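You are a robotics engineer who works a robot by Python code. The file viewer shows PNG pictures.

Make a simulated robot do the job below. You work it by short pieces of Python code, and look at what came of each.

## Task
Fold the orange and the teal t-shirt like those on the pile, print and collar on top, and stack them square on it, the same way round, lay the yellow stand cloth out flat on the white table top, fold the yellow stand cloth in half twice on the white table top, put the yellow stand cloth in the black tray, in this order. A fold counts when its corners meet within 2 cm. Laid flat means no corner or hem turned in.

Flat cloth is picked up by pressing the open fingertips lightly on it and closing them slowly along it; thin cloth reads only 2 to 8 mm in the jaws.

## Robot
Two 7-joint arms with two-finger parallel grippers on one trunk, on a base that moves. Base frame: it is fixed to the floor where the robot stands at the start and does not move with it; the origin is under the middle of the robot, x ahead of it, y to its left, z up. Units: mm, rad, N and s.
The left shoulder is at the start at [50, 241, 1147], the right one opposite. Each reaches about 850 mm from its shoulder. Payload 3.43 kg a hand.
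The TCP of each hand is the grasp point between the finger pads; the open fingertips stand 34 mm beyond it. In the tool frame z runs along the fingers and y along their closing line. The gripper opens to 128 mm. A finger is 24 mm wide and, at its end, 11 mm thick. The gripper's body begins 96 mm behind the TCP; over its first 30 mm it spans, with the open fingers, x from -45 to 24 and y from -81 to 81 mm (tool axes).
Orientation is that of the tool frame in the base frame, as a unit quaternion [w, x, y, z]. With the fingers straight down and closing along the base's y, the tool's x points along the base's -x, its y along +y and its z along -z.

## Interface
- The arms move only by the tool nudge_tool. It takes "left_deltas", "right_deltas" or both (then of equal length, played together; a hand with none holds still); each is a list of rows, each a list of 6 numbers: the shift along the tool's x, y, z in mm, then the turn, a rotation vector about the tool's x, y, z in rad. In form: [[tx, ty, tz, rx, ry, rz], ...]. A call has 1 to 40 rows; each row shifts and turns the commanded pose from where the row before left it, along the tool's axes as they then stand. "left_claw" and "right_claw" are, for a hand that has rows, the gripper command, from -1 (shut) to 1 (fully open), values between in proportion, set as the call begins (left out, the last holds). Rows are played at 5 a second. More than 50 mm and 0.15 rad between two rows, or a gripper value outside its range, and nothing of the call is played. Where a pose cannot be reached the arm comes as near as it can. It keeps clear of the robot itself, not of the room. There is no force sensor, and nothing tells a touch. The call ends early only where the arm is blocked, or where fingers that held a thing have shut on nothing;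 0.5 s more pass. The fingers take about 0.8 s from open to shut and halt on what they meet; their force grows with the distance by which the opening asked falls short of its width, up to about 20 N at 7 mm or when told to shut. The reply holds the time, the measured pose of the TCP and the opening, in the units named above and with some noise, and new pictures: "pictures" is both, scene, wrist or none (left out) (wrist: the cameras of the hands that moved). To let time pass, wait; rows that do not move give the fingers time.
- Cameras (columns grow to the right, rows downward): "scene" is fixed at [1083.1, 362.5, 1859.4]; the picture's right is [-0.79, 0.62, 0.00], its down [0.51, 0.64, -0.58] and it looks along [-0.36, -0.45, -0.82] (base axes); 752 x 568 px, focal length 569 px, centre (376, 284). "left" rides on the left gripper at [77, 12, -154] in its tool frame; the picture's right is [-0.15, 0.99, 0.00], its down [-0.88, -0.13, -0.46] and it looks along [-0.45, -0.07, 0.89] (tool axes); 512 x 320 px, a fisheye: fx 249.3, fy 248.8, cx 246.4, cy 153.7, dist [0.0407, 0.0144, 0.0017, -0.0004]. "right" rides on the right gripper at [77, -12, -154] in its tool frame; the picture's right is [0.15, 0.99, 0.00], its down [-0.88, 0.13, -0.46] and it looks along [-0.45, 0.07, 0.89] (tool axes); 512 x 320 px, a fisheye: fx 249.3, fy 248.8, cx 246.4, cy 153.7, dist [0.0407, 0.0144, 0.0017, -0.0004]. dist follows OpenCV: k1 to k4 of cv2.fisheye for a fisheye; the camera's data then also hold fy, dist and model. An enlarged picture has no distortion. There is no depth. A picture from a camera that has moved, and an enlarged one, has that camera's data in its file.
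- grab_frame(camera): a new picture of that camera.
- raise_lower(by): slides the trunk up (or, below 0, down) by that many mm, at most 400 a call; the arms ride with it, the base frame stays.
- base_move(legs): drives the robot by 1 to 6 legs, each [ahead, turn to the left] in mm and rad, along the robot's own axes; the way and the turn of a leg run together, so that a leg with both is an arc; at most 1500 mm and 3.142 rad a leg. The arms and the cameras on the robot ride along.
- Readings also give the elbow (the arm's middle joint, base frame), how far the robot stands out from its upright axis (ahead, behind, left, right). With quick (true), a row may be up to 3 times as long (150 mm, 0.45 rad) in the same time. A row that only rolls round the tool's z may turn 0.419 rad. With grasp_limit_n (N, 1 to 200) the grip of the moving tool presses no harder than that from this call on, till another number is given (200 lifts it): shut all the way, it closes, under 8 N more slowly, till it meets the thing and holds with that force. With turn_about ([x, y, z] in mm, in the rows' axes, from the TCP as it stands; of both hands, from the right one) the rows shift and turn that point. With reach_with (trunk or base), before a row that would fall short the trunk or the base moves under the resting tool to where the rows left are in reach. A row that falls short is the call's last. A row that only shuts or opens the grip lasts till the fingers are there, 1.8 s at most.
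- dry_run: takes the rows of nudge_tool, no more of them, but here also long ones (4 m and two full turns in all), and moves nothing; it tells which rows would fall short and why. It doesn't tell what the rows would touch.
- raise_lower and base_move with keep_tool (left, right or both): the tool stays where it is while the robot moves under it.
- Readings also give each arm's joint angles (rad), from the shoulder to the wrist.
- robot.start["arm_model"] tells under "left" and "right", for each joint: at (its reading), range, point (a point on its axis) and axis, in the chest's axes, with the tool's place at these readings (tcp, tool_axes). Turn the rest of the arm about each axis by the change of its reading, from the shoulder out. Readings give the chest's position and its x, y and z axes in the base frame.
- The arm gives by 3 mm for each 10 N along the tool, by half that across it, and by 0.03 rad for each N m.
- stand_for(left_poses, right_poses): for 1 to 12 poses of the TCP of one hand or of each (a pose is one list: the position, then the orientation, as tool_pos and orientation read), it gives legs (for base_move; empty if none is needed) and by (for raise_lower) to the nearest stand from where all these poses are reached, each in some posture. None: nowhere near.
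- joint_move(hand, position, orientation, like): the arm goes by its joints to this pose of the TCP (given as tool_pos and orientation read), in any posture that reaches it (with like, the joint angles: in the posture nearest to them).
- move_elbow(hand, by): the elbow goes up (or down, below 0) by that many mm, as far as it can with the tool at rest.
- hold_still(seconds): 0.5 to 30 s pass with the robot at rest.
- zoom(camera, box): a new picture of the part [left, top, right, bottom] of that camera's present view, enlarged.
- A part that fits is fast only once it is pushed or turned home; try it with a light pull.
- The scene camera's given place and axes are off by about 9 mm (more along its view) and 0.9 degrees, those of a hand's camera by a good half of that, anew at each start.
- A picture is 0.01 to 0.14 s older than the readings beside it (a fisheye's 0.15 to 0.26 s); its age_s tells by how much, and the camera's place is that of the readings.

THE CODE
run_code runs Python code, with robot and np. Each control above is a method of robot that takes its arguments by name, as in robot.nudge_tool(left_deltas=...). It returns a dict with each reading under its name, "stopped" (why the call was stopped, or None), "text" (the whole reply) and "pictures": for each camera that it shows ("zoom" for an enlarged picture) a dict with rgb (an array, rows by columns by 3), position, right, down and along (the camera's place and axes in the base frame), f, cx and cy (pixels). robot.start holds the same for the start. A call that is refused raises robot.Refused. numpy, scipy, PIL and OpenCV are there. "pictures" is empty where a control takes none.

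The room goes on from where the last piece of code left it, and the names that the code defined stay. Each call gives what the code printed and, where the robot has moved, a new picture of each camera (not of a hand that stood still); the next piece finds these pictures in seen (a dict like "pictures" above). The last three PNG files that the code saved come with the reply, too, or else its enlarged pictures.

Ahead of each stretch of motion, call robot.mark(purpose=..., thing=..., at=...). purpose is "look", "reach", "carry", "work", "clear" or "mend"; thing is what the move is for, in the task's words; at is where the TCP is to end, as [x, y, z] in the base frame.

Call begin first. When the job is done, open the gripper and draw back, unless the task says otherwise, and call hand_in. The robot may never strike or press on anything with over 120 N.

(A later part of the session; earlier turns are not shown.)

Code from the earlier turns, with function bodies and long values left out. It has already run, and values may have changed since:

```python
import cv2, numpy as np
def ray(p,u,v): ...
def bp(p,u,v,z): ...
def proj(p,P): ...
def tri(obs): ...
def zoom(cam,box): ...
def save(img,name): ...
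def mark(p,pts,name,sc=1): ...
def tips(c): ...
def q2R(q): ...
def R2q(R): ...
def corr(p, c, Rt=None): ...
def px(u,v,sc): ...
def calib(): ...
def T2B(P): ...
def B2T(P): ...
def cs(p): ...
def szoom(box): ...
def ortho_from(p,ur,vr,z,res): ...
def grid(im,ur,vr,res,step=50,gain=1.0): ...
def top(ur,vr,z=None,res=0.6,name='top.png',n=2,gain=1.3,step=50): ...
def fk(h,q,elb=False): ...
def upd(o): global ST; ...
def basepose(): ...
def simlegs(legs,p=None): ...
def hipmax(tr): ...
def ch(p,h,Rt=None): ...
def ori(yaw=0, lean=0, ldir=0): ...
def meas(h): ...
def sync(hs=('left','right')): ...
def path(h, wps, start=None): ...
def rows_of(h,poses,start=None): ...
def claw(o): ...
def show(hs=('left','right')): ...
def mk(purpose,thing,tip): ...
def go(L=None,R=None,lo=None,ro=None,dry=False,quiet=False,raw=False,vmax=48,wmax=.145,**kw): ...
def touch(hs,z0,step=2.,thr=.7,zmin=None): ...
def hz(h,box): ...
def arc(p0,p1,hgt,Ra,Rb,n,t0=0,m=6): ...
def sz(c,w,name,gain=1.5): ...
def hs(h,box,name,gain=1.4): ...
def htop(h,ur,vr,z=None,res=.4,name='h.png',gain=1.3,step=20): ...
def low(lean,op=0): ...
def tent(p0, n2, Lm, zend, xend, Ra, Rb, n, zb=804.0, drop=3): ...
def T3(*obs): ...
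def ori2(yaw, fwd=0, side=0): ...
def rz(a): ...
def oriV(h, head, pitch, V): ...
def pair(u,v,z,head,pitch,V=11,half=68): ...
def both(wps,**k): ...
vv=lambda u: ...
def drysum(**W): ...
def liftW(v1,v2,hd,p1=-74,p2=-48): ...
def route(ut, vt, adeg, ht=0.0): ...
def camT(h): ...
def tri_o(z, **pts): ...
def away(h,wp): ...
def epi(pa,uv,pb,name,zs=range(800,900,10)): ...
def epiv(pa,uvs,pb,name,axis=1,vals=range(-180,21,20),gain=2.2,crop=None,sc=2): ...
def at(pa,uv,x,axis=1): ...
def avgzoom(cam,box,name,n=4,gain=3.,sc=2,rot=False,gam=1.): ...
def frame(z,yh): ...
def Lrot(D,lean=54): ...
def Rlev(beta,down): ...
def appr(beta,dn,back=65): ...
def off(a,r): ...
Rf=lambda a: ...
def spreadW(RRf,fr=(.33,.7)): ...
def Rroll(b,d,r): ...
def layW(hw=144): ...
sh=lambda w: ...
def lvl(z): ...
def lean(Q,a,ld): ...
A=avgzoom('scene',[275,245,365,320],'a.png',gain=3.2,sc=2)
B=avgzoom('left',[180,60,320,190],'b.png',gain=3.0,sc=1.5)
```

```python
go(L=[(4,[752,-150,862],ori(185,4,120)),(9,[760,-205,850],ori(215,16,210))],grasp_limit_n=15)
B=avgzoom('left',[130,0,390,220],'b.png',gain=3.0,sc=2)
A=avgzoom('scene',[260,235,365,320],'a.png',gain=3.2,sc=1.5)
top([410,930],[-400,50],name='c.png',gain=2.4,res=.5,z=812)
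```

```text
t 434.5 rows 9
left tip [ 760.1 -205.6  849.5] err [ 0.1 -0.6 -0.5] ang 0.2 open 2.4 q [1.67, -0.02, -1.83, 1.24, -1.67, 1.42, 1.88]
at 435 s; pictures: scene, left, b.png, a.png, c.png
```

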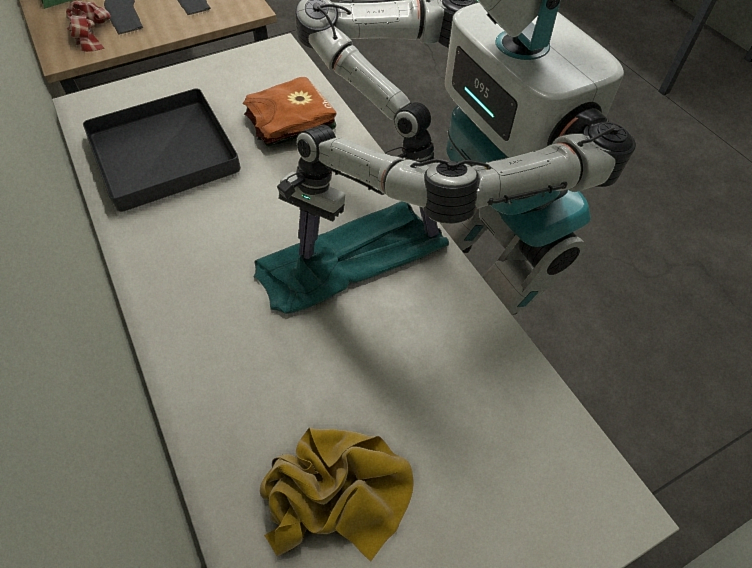

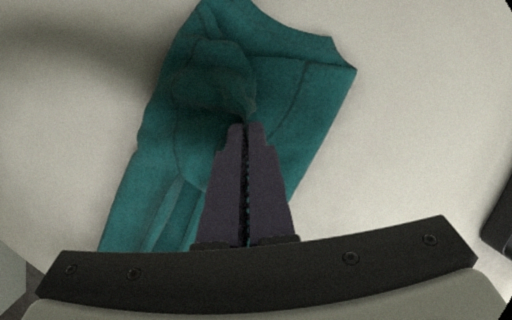

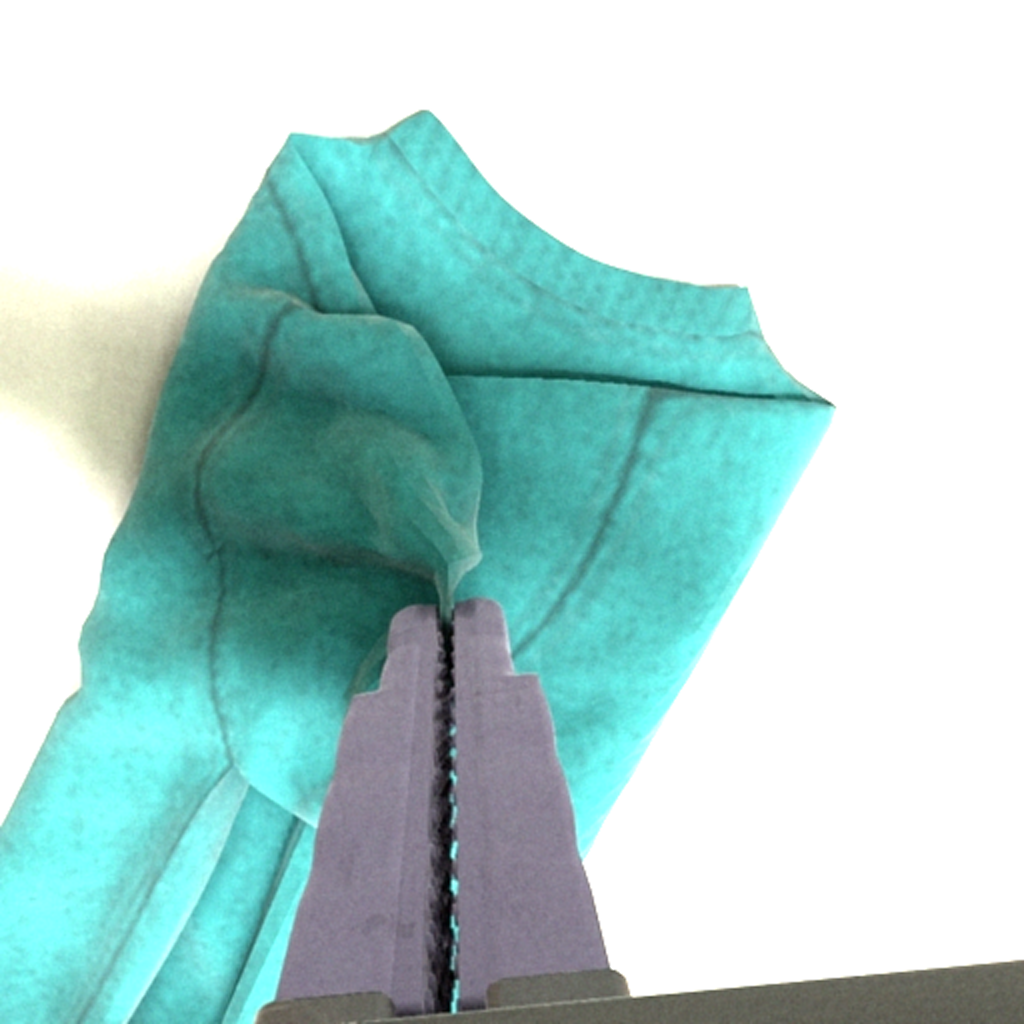

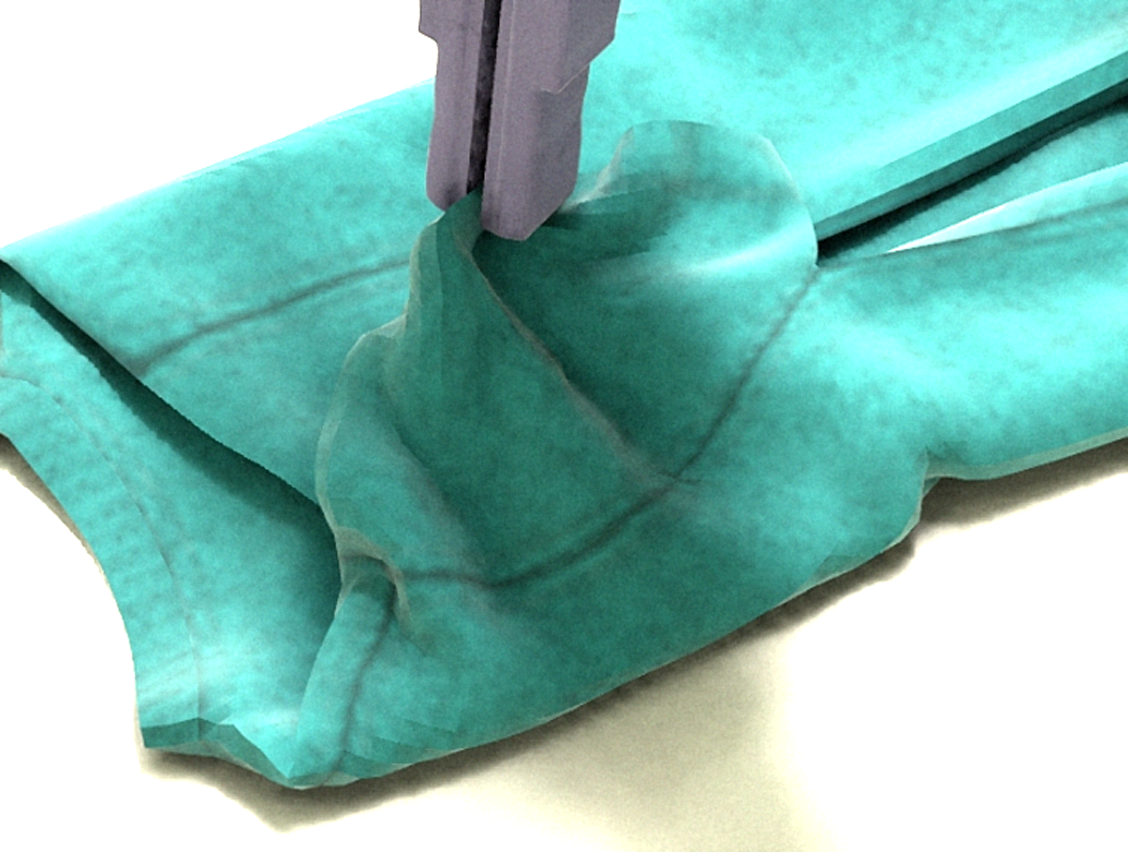

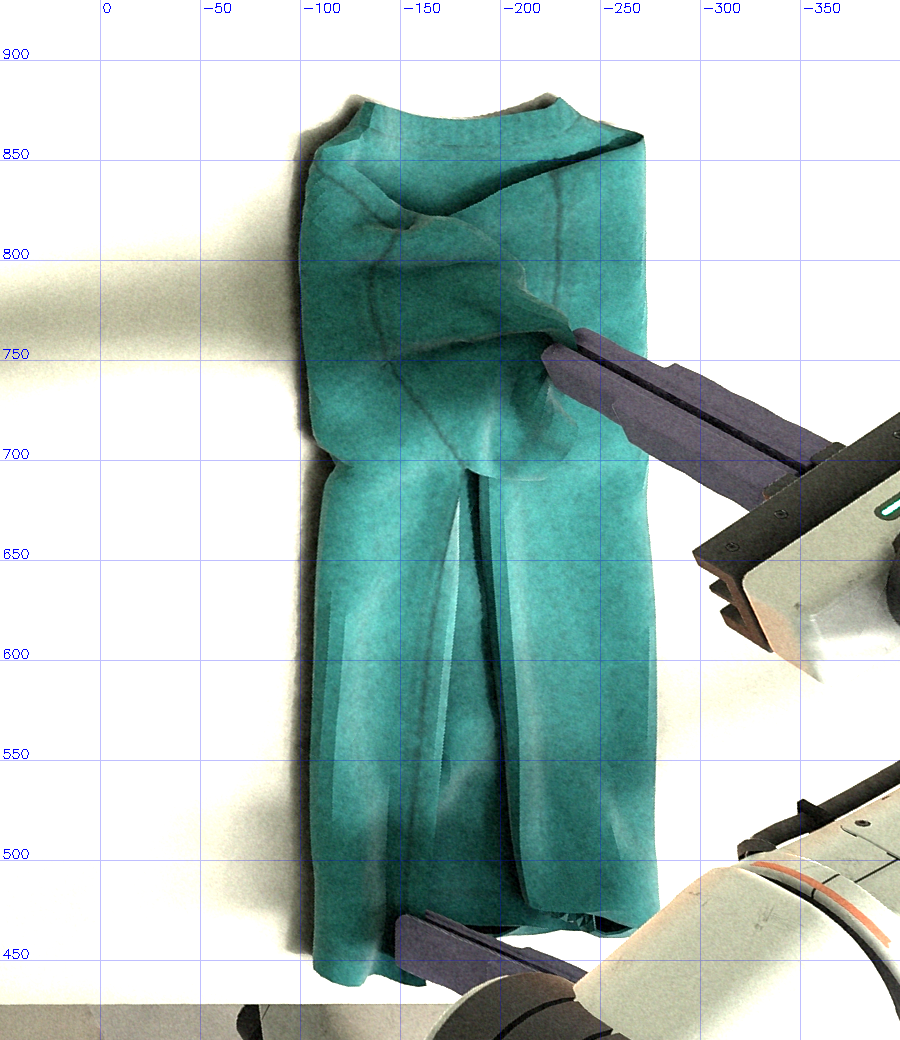

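```python
mk('work','teal t-shirt',[760,-221,827])
go(L=[(4,[761,-221,827],ori(222,24,222))],R=[(4,[466,-155,816],ori(-180,34,-90))],quiet=True)
mk('clear','teal t-shirt',[740,-235,875])
go(L=[(3,None,None)],R=[(3,None,None)],lo=18,ro=16,quiet=True)
go(L=[(5,[745,-236,868],None)],R=[(5,[468,-182,856],ori(-176,28,-90))])
top([410,930],[-400,50],name='a.png',gain=2.4,res=.5,z=812)
htop('right',[410,660],[-310,-60],res=.27,name='c.png',gain=2.8,z=812)
```

```text
t 439.0 rows 5
left tip [ 744.7 -236.6  867.7] err [-0.3 -0.6 -0.3] ang 0.3 open 18.4 q [1.7, -0.21, -1.86, 1.14, -1.69, 1.54, 2.08]
right tip [ 467.3 -182.9  856.3] err [-0.7 -0.9  0.3] ang 0.2 open 16.3 q [1.83, 0.56, -2.03, 2.47, -1.9, 0.74, 1.93]
at 439 s; pictures: scene, right, left, a.png, c.png
```

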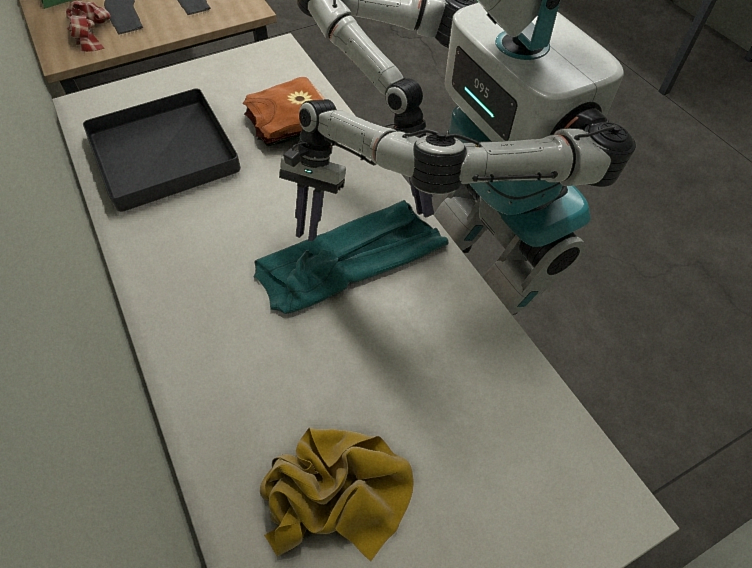

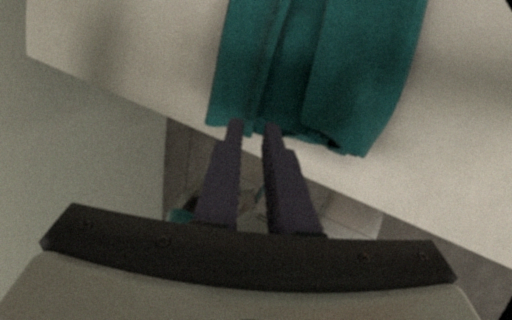

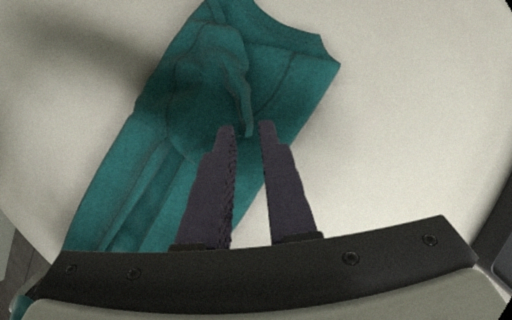

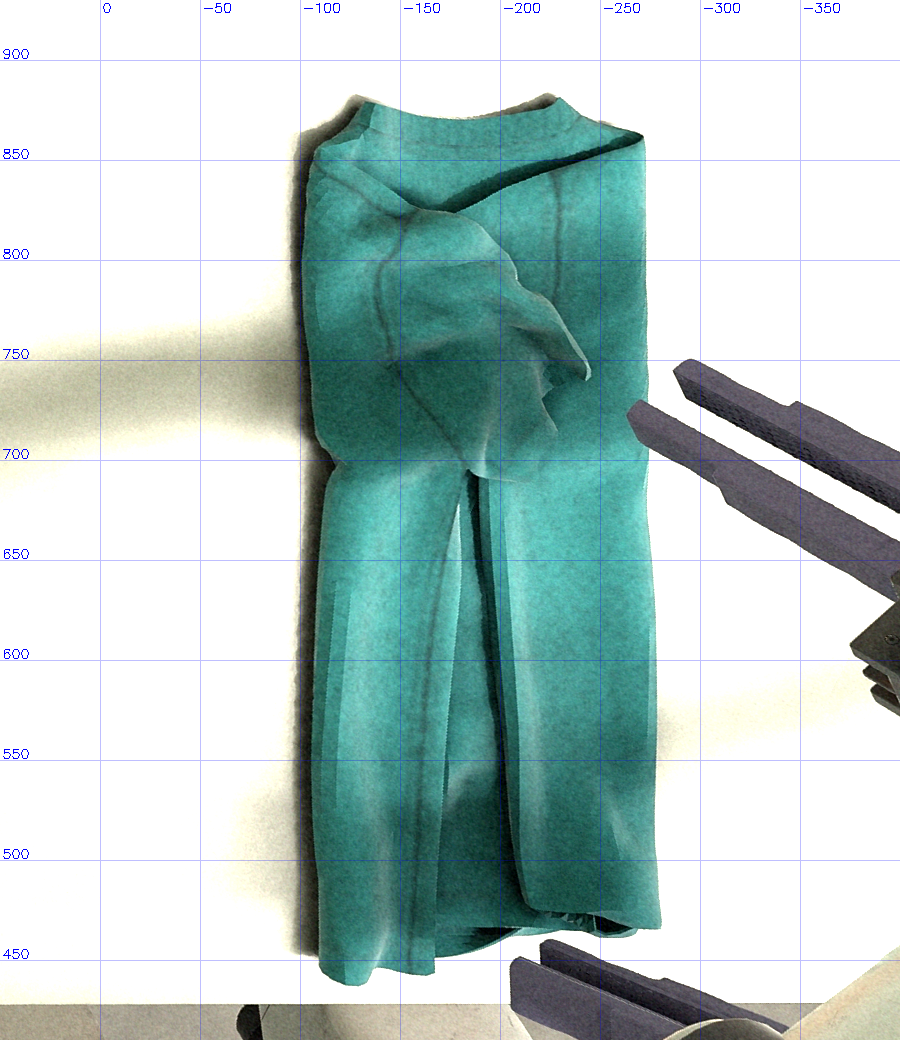

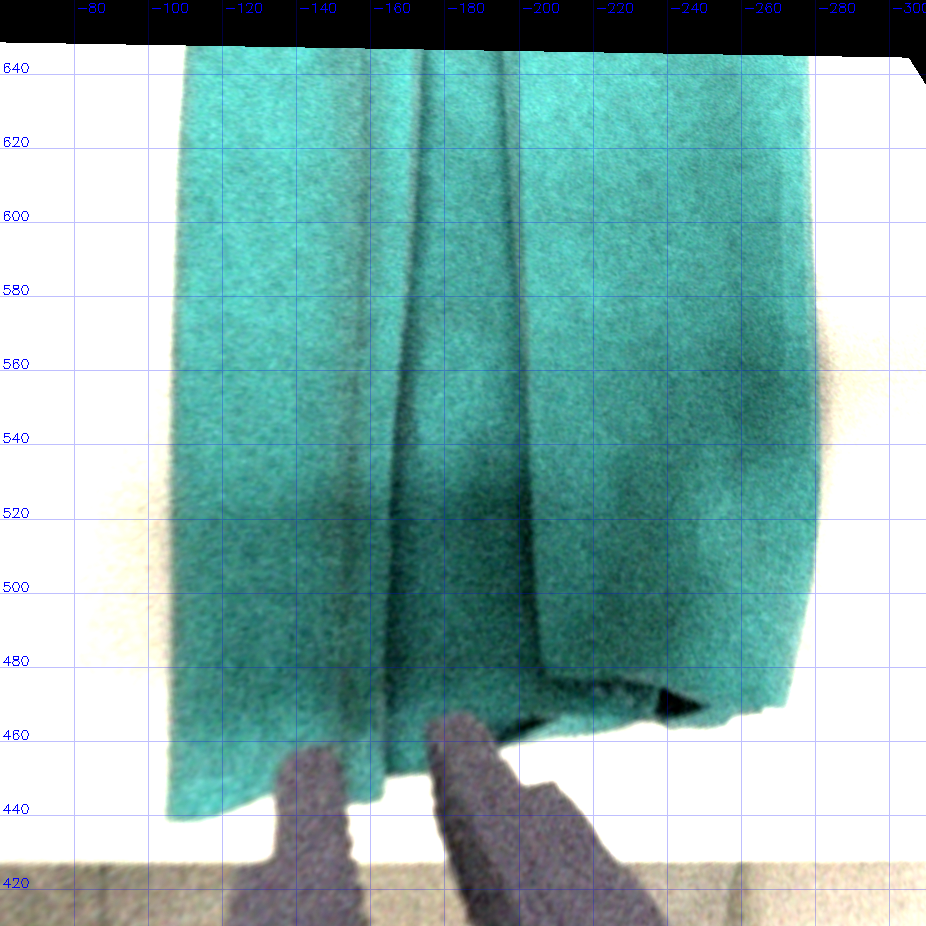

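```python
mk('reach','teal t-shirt',[454,-128,806])
o=upd(robot.base_move(legs=[[-65,0]]));print(basepose(),o['stopped']);sync(['left','right']);show()
oL=oriV('left',2,-5.5,11);oR=oriV('right',2,-5.5,11)
Lw=[(6,[600,-130,885],ori(170,8,120)),(12,[500,-115,875],ori(115,12,100)),(17,[452,-126,842],oL)]
Rw=[(6,[440,-235,875],ori(-135,16,-90)),(13,[478,-260,842],oR)]
print(drysum(L=Lw,R=Rw))
go(L=Lw,R=Rw,lo=28,ro=28)
htop('left',[410,560],[-230,-70],res=.2,name='b.png',gain=2.8,z=809)
htop('right',[410,560],[-310,-150],res=.2,name='c.png',gain=2.8,z=809)
```

```text
(np.float64(151.17690455525687), np.float64(-190.87533504644009), np.float64(0.004163147112397625)) None
left tip [ 680.9 -236.1  867.3] err [0. 0. 0.] ang 0.0 open 18.4 q [1.7, -0.21, -1.86, 1.13, -1.69, 1.54, 2.07]
right tip [ 403.1 -182.5  856.2] err [0. 0. 0.] ang 0.0 open 16.3 q [1.83, 0.56, -2.03, 2.47, -1.9, 0.74, 1.93]
every row is in reach
t 444.5 rows 19
left tip [ 451.7 -125.5  841.7] err [-0.3  0.5 -0.3] ang 0.3 open 28.6 q [1.64, 0.64, -1.8, 2.4, -1.81, 1.24, 0.26]
right tip [ 478.2 -259.5  841.4] err [ 0.2  0.5 -0.6] ang 0.2 open 28.2 q [1.98, 0.55, -2.13, 2.32, -1.66, 0.91, 0.11]
at 444 s; pictures: scene, right, left, b.png, c.png
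```

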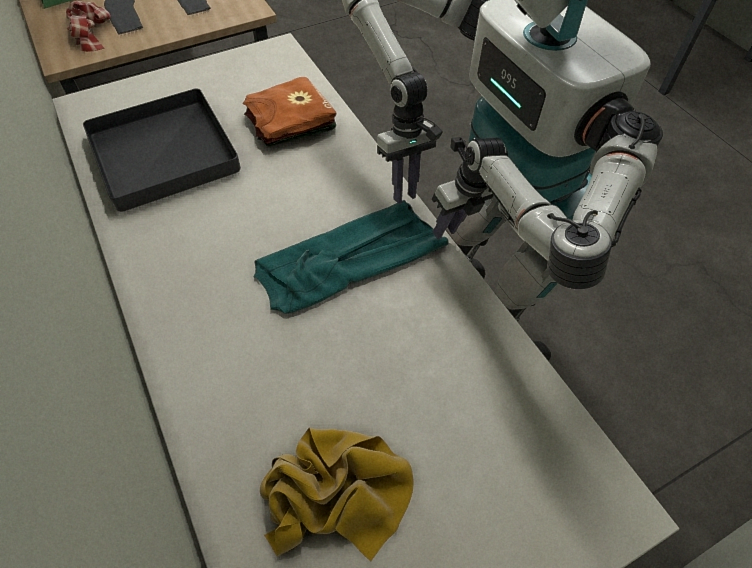

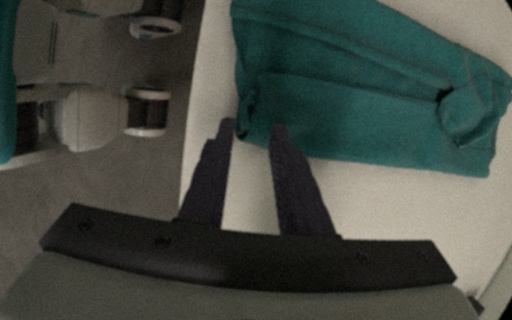

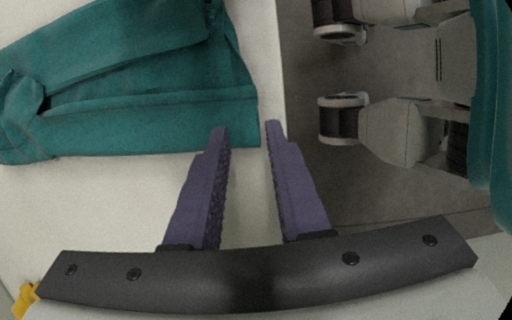

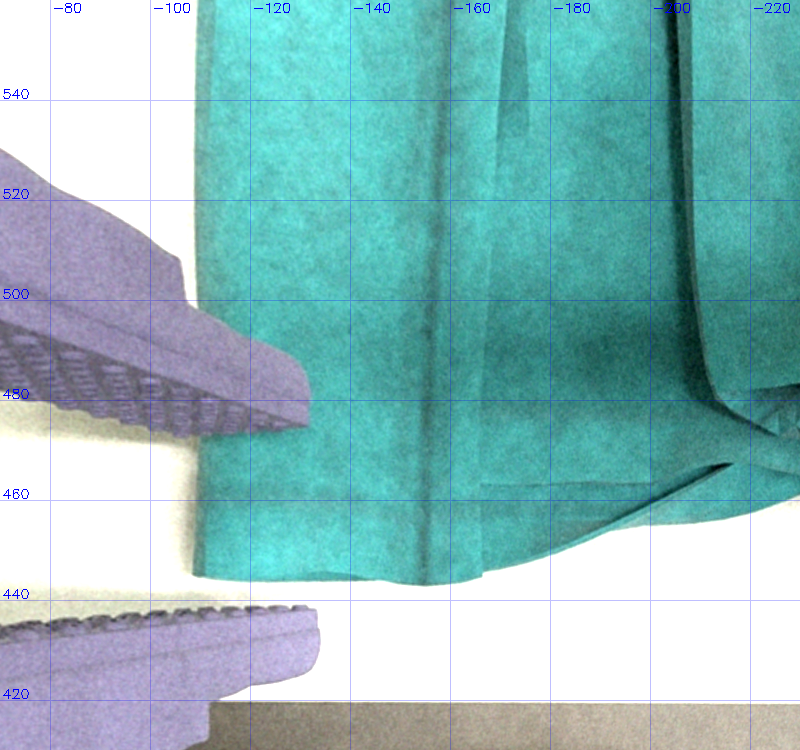

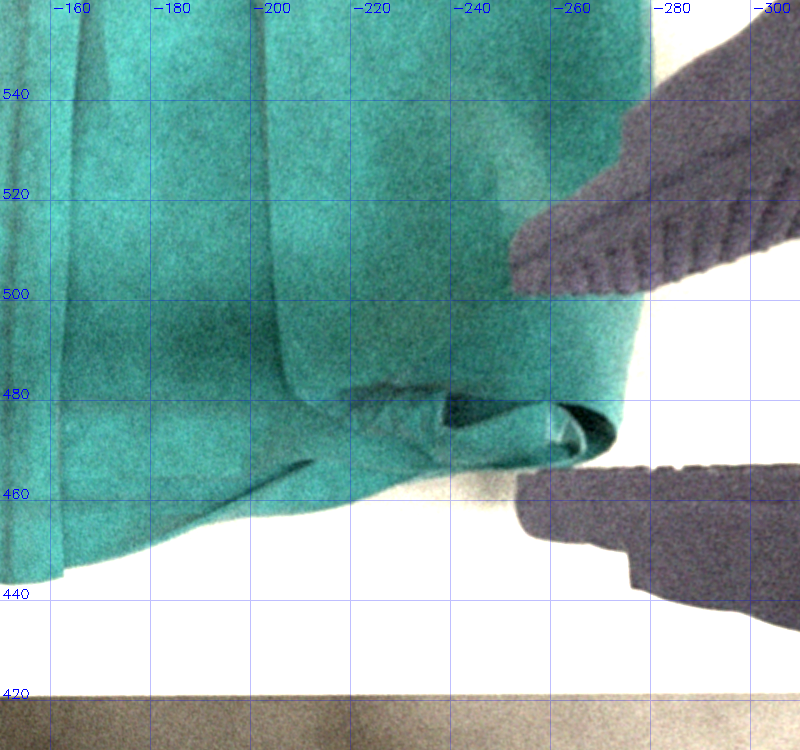

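```python
Lw=[(4,[457,-127,815],None),(7,[457.5,-127,805],None)];Rw=[(4,[481,-257,815],None),(7,[481.5,-257,805],None)]
print(drysum(L=Lw,R=Rw))
go(L=Lw,R=Rw,grasp_limit_n=6)
go(L=[(7,None,None)],R=[(7,None,None)],lo=0,ro=0,grasp_limit_n=7)
C=avgzoom('right',[170,20,350,190],'c.png',gain=3.0,sc=1.5)
B=avgzoom('left',[160,20,340,190],'b.png',gain=3.0,sc=1.5)
```

```text
every row is in reach
t 446.1 rows 7
left tip [ 457.2 -127.3  805.9] err [-0.3 -0.3  0.9] ang 0.2 open 28.6 q [1.56, 0.62, -1.86, 2.36, -1.94, 1.2, 0.25]
right tip [ 481.4 -256.3  806.5] err [-0.1  0.7  1.5] ang 0.2 open 28.2 q [1.89, 0.51, -2.18, 2.28, -1.79, 0.88, 0.17]
t 449.8 rows 7
left tip [ 457.  -127.   805.8] err [-0.5  0.   0.8] ang 0.3 open 3.7 q [1.57, 0.62, -1.88, 2.36, -1.95, 1.19, 0.26]
right tip [ 482.3 -255.7  807.2] err [0.8 1.3 2.2] ang 0.2 open 5.4 q [1.88, 0.51, -2.17, 2.27, -1.8, 0.88, 0.17]
at 450 s; pictures: scene, right, left, c.png, b.png
```

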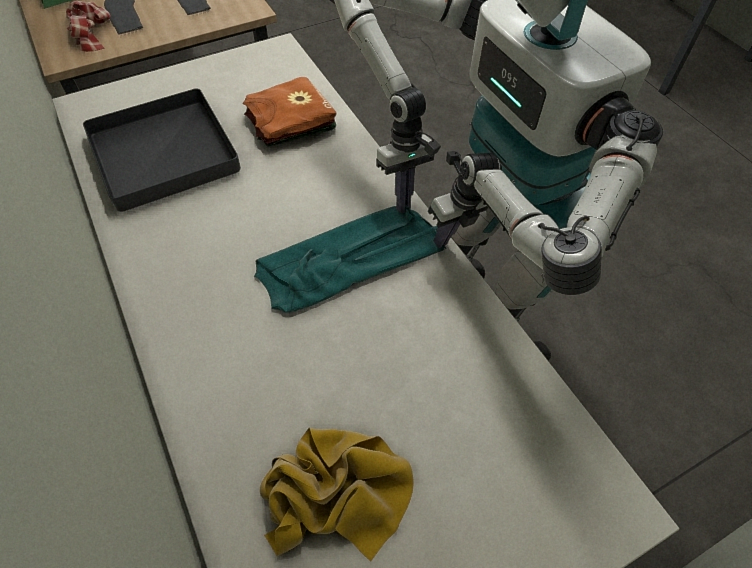

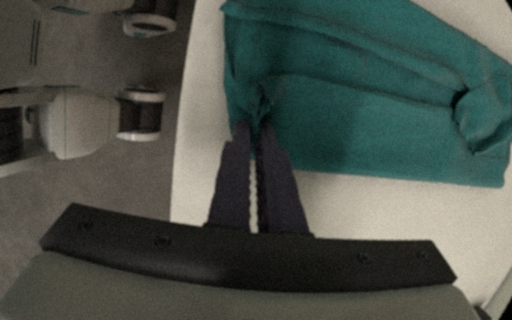

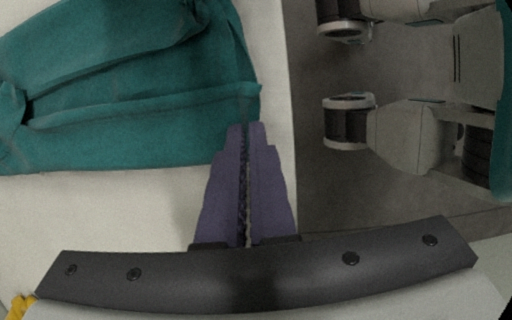

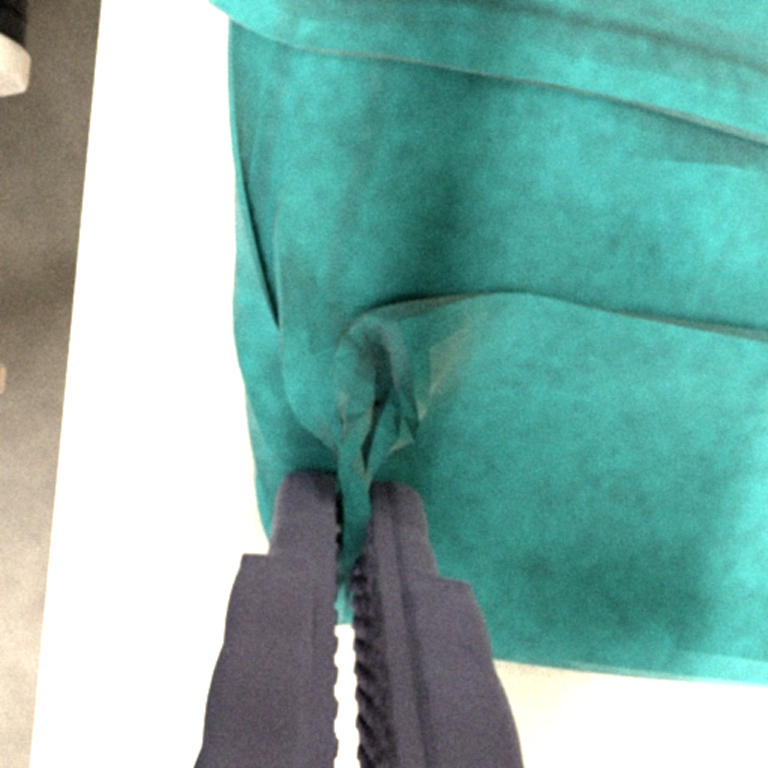

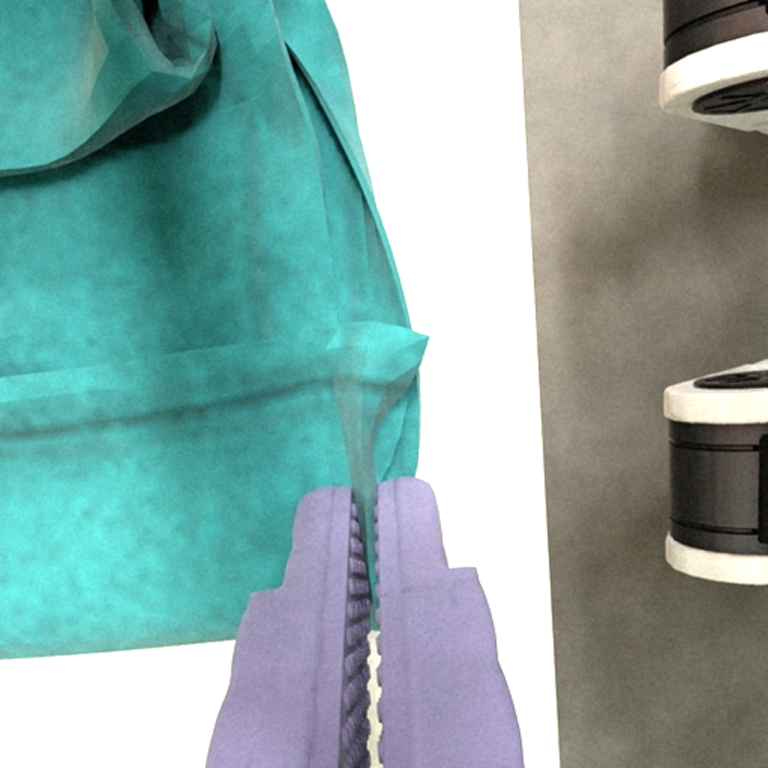

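```python
def hemW(pts,dl=0):
    L=[(t,[u-dl_/2,-127+dv,z+dz/2],oriV('left',2,p,11)) for t,u,z,p,dl_,dz,dv in pts]
    R=[(t,[u+dl_/2,-257+dv,z-dz/2],oriV('right',2,p,11)) for t,u,z,p,dl_,dz,dv in pts]
    return dict(L=L,R=R)
W=hemW([(4,472,850,-6,18,6,0),(9,490,935,-3,8,15,0),(14,508,1000,0,2,20,0)])
print(drysum(**W))
mk('work','teal t-shirt',[508,-257,990])
go(**W,grasp_limit_n=15)
top([410,830],[-400,50],name='a.png',gain=2.4,res=.5,z=810)
A=sz([600,-190,900],230,'b.png',2.8)
```

```text
every row is in reach
t 453.1 rows 14
left tip [ 506.8 -127.1 1010.2] err [-0.2 -0.1  0.2] ang 0.4 open 3.1 q [1.91, 0.63, -1.49, 2.05, -1.18, 1.5, -0.09]
right tip [ 510.  -256.8  990.3] err [1.  0.2 0.3] ang 0.2 open 4.8 q [2.18, 0.61, -1.86, 2.05, -1.04, 1.24, -0.28]
at 453 s; pictures: scene, right, left, a.png, b.png
```

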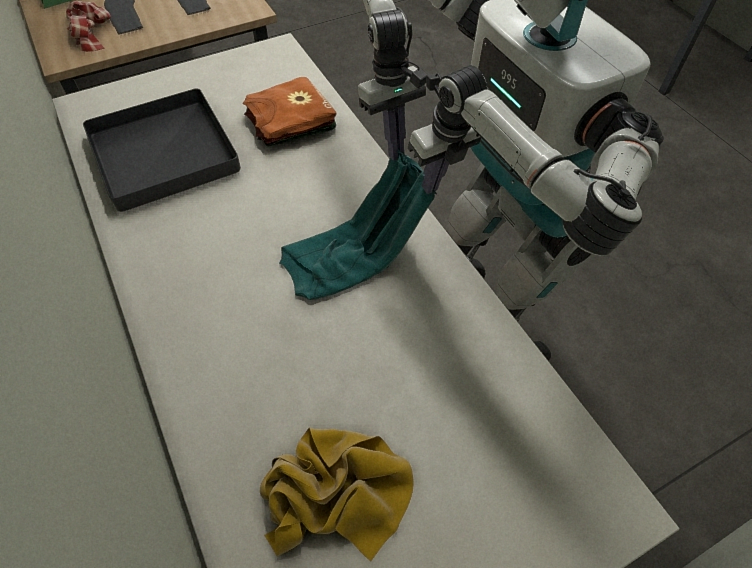

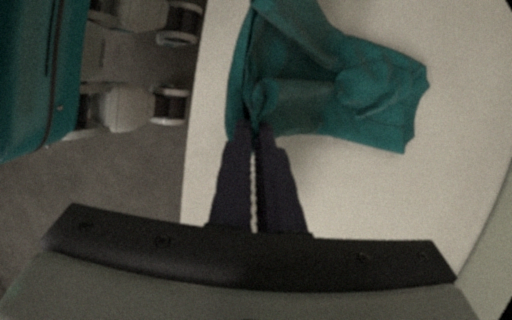

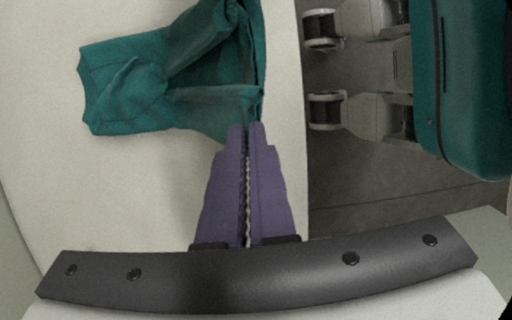

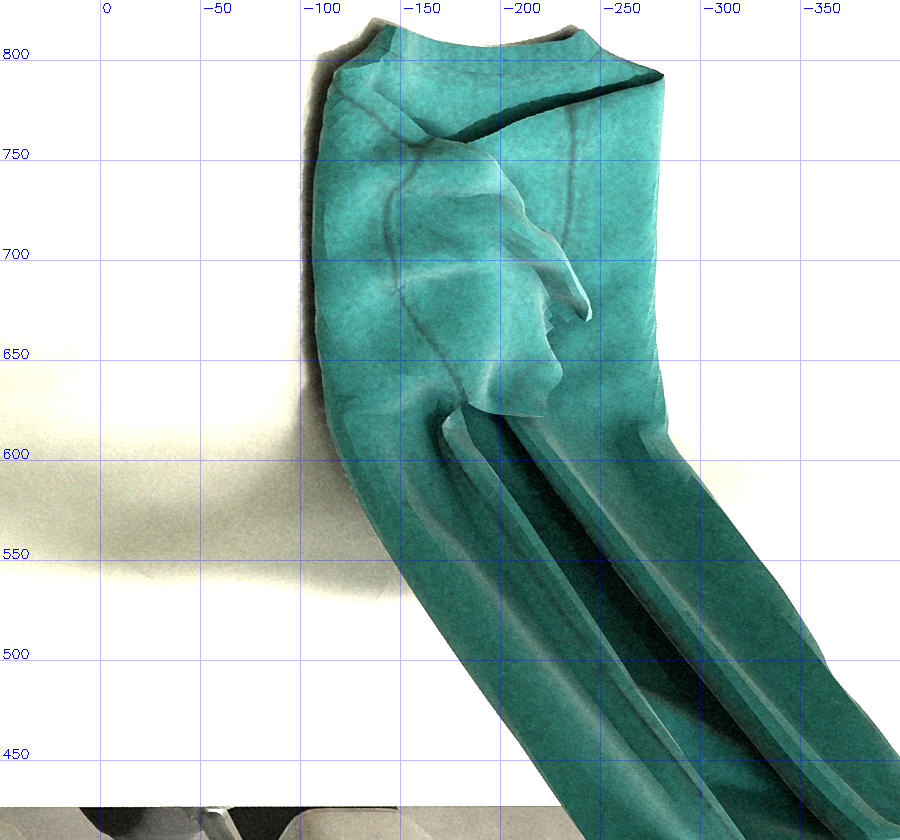

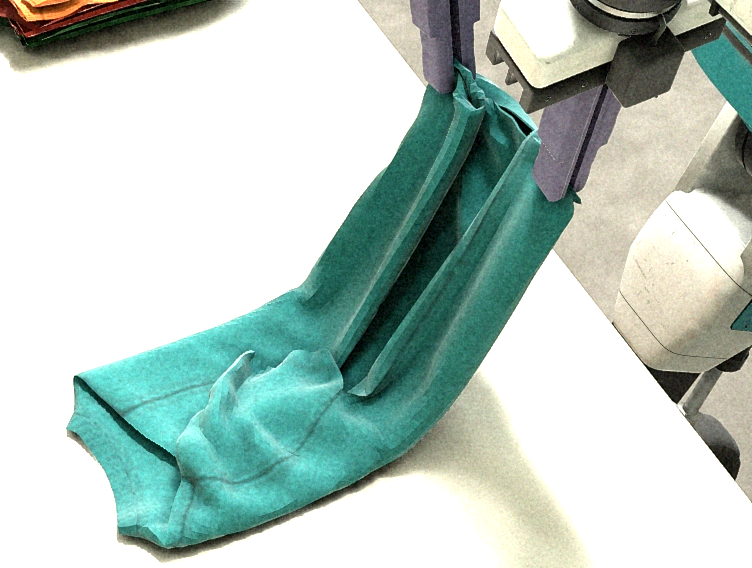

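```python
W=hemW([(6,426,972,0,6,18,0),(11,515,988,5,2,20,-1)])
print(drysum(**W))
go(**W)
top([410,830],[-400,50],name='a.png',gain=2.4,res=.5,z=810)
A=sz([580,-190,900],230,'b.png',2.8)
htop('right',[500,780],[-320,-60],res=.3,name='c.png',gain=2.8,z=810)
```

```text
every row is in reach
t 456.0 rows 11
left tip [ 513.7 -128.3  997. ] err [-0.3 -0.3 -1. ] ang 0.2 open 3.1 q [1.87, 0.61, -1.52, 1.96, -1.14, 1.5, -0.16]
right tip [ 515.7 -257.8  977.7] err [-0.3  0.2 -0.3] ang 0.2 open 4.8 q [2.12, 0.59, -1.88, 1.97, -1.0, 1.27, -0.36]
at 456 s; pictures: scene, right, left, a.png, b.png, c.png
```

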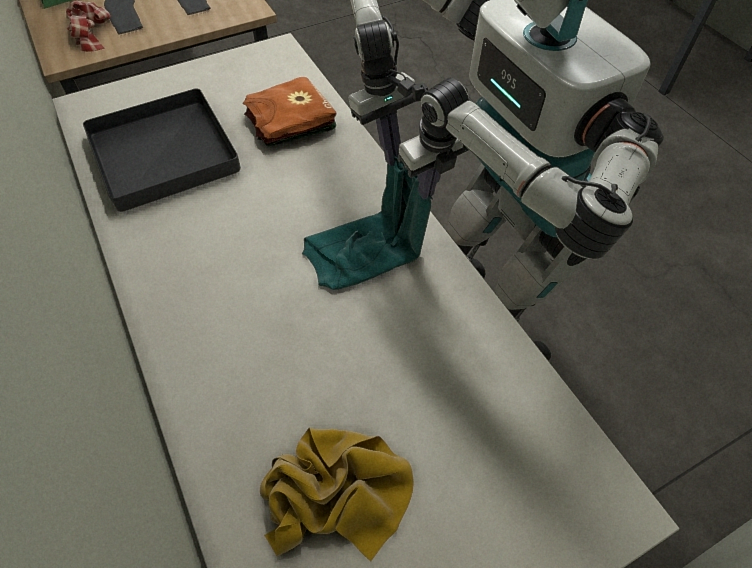

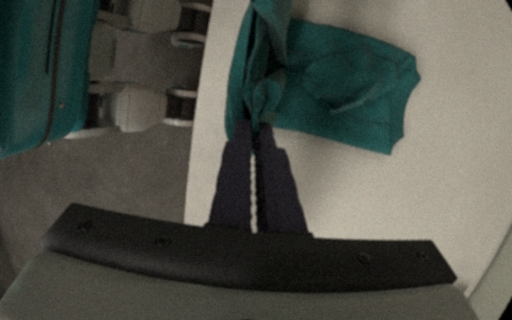

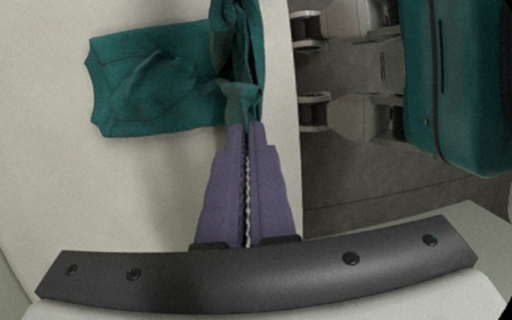

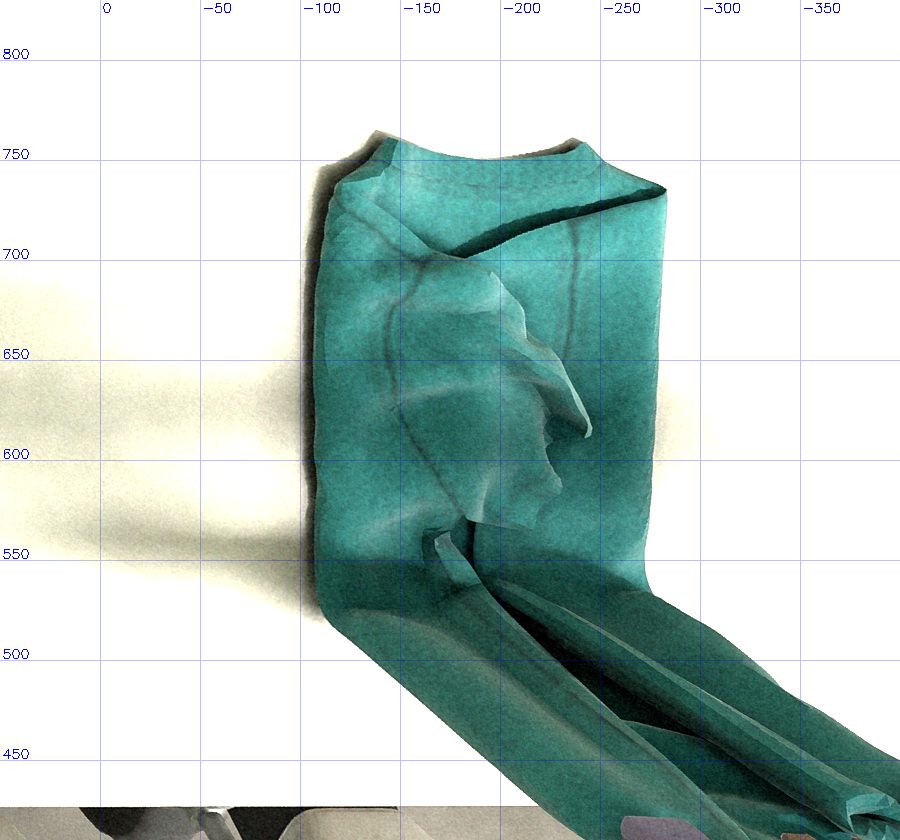

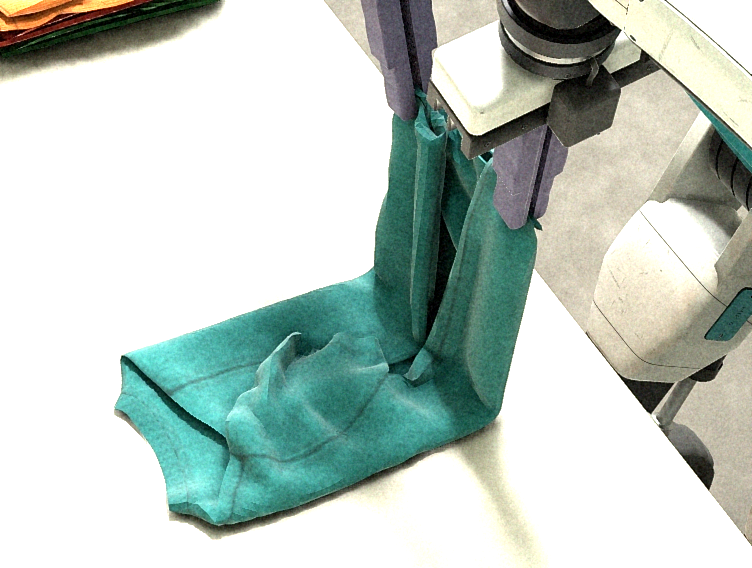

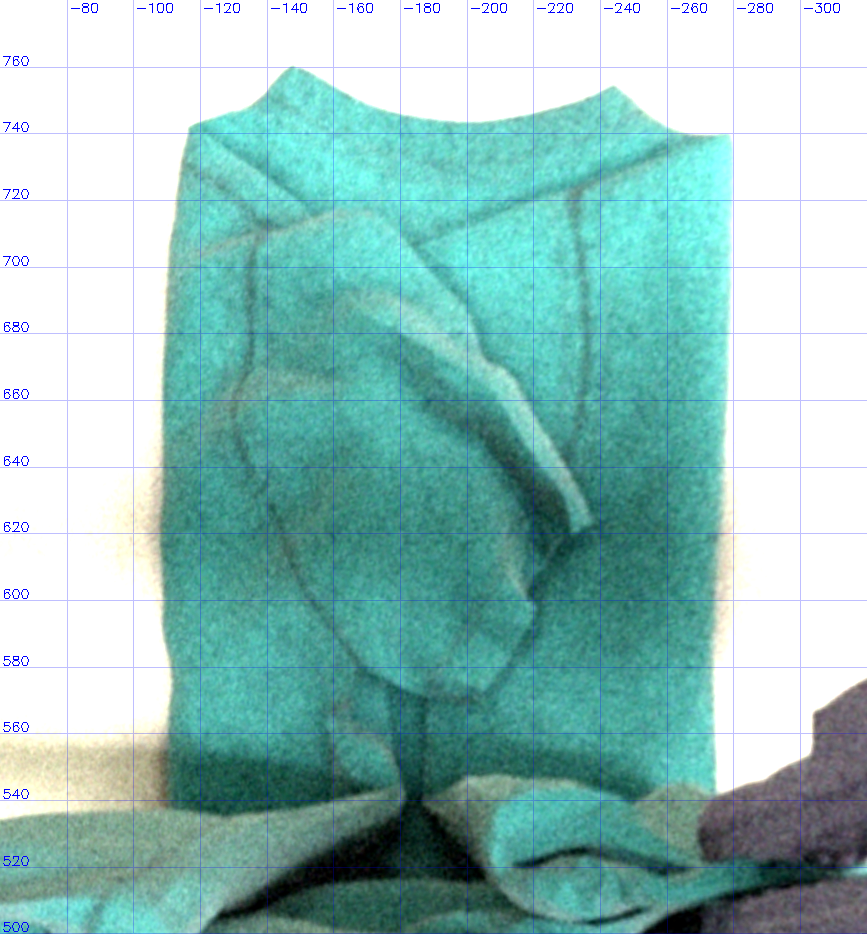

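```python
W=hemW([(3,545,1000,6,0,20,-2),(9,625,935,8,-10,12,-4),(13,680,878,8,-14,6,-5),(17,718,838,7,-16,2,-6)])
print(drysum(**W))
mk('work','teal t-shirt',[710,-263,837])
go(**W)
top([480,830],[-350,-50],name='a.png',gain=2.4,res=.35,z=818)
A=sz([640,-190,830],170,'b.png',2.8)
htop('right',[500,780],[-320,-60],res=.3,name='c.png',gain=2.8,z=822)
```

```text
every row is in reach
t 460.1 rows 17
left tip [ 726.3 -132.8  838.3] err [ 0.3  0.2 -0.7] ang 0.1 open 3.1 q [1.52, 0.2, -1.64, 0.87, -1.33, 1.45, -0.88]
right tip [ 709.9 -262.1  836.7] err [-0.1  0.9 -0.3] ang 0.3 open 4.8 q [1.66, 0.24, -1.94, 0.99, -1.07, 1.32, -0.95]
at 460 s; pictures: scene, right, left, a.png, b.png, c.png
```

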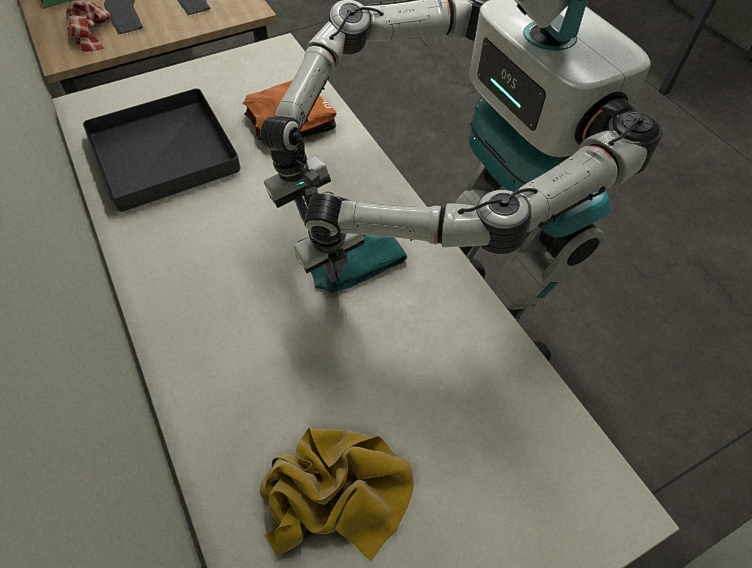

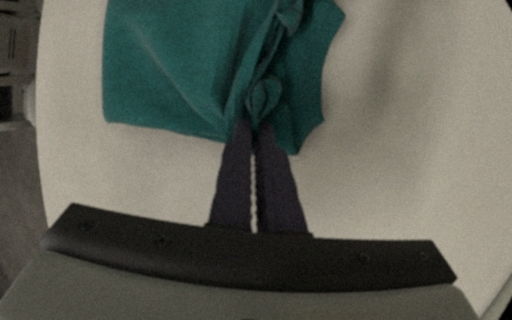

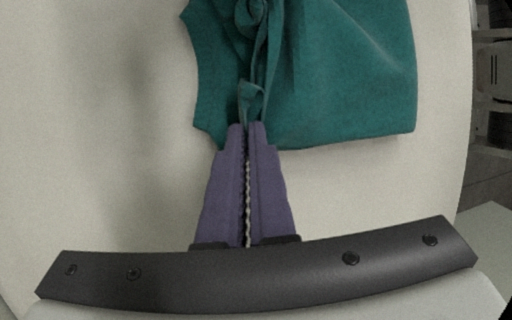

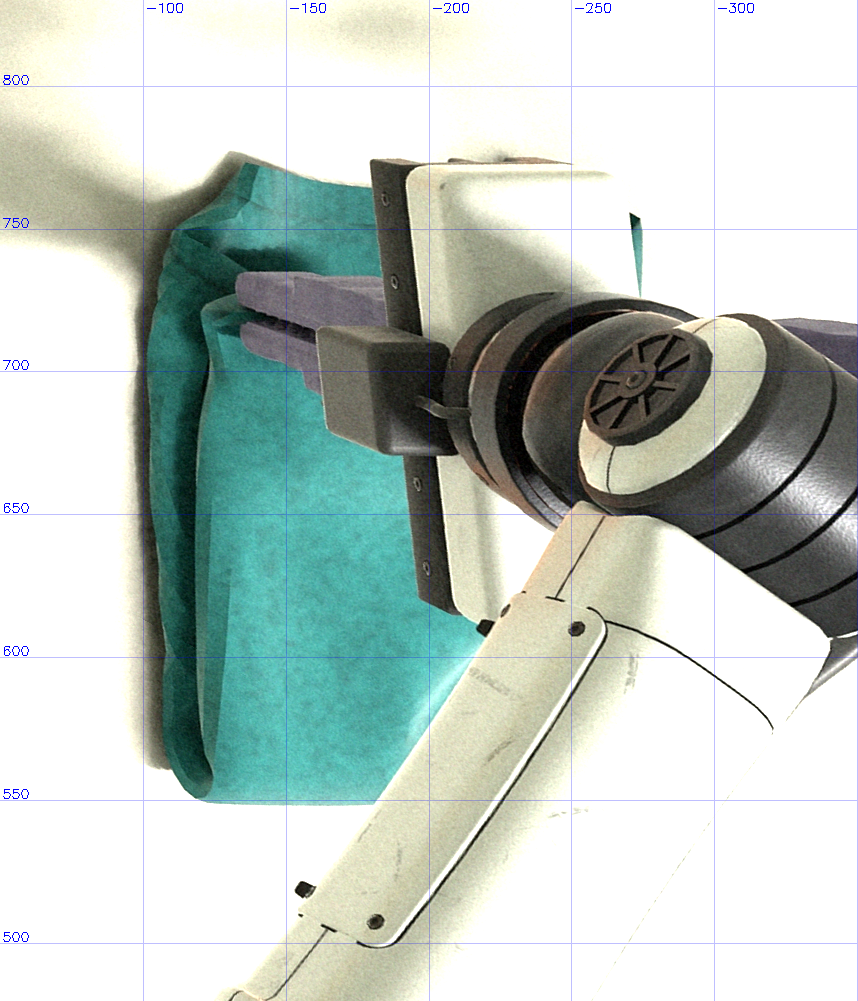

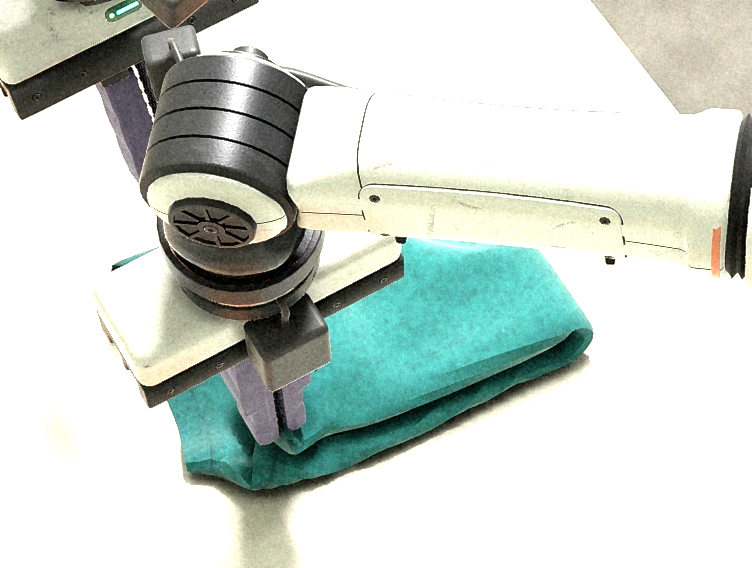

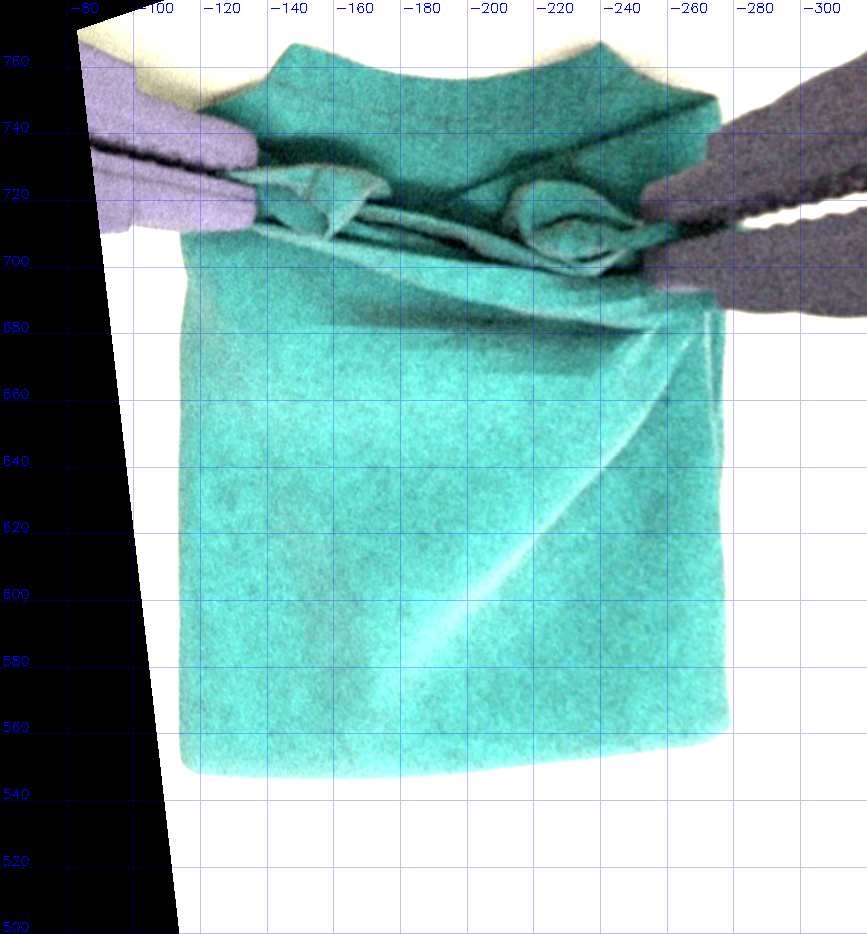

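```python
W=hemW([(3,722,830,8,-14,2,-6)]);go(**W,quiet=True)
mk('clear','teal t-shirt',[735,-270,880])
go(L=[(3,None,None)],R=[(3,None,None)],lo=22,ro=22,quiet=True)
W=hemW([(3,736,842,4,-12,2,-6),(7,748,868,-2,-10,0,-6)]);print(drysum(**W));go(**W)
htop('right',[500,800],[-320,-60],res=.3,name='c.png',gain=2.8,z=822)
htop('left',[500,800],[-320,-60],res=.3,name='b.png',gain=2.8,z=822)
```

```text
every row is in reach
t 468.6 rows 7
left tip [ 752.4 -133.4  867. ] err [-0.6 -0.4 -1. ] ang 0.3 open 22.1 q [1.59, 0.25, -1.66, 1.0, -1.39, 1.35, -0.81]
right tip [ 743.  -262.6  867.7] err [-0.   0.4 -0.3] ang 0.3 open 21.8 q [1.73, 0.28, -1.93, 1.07, -1.14, 1.23, -0.92]
at 469 s; pictures: scene, right, left, c.png, b.png
```

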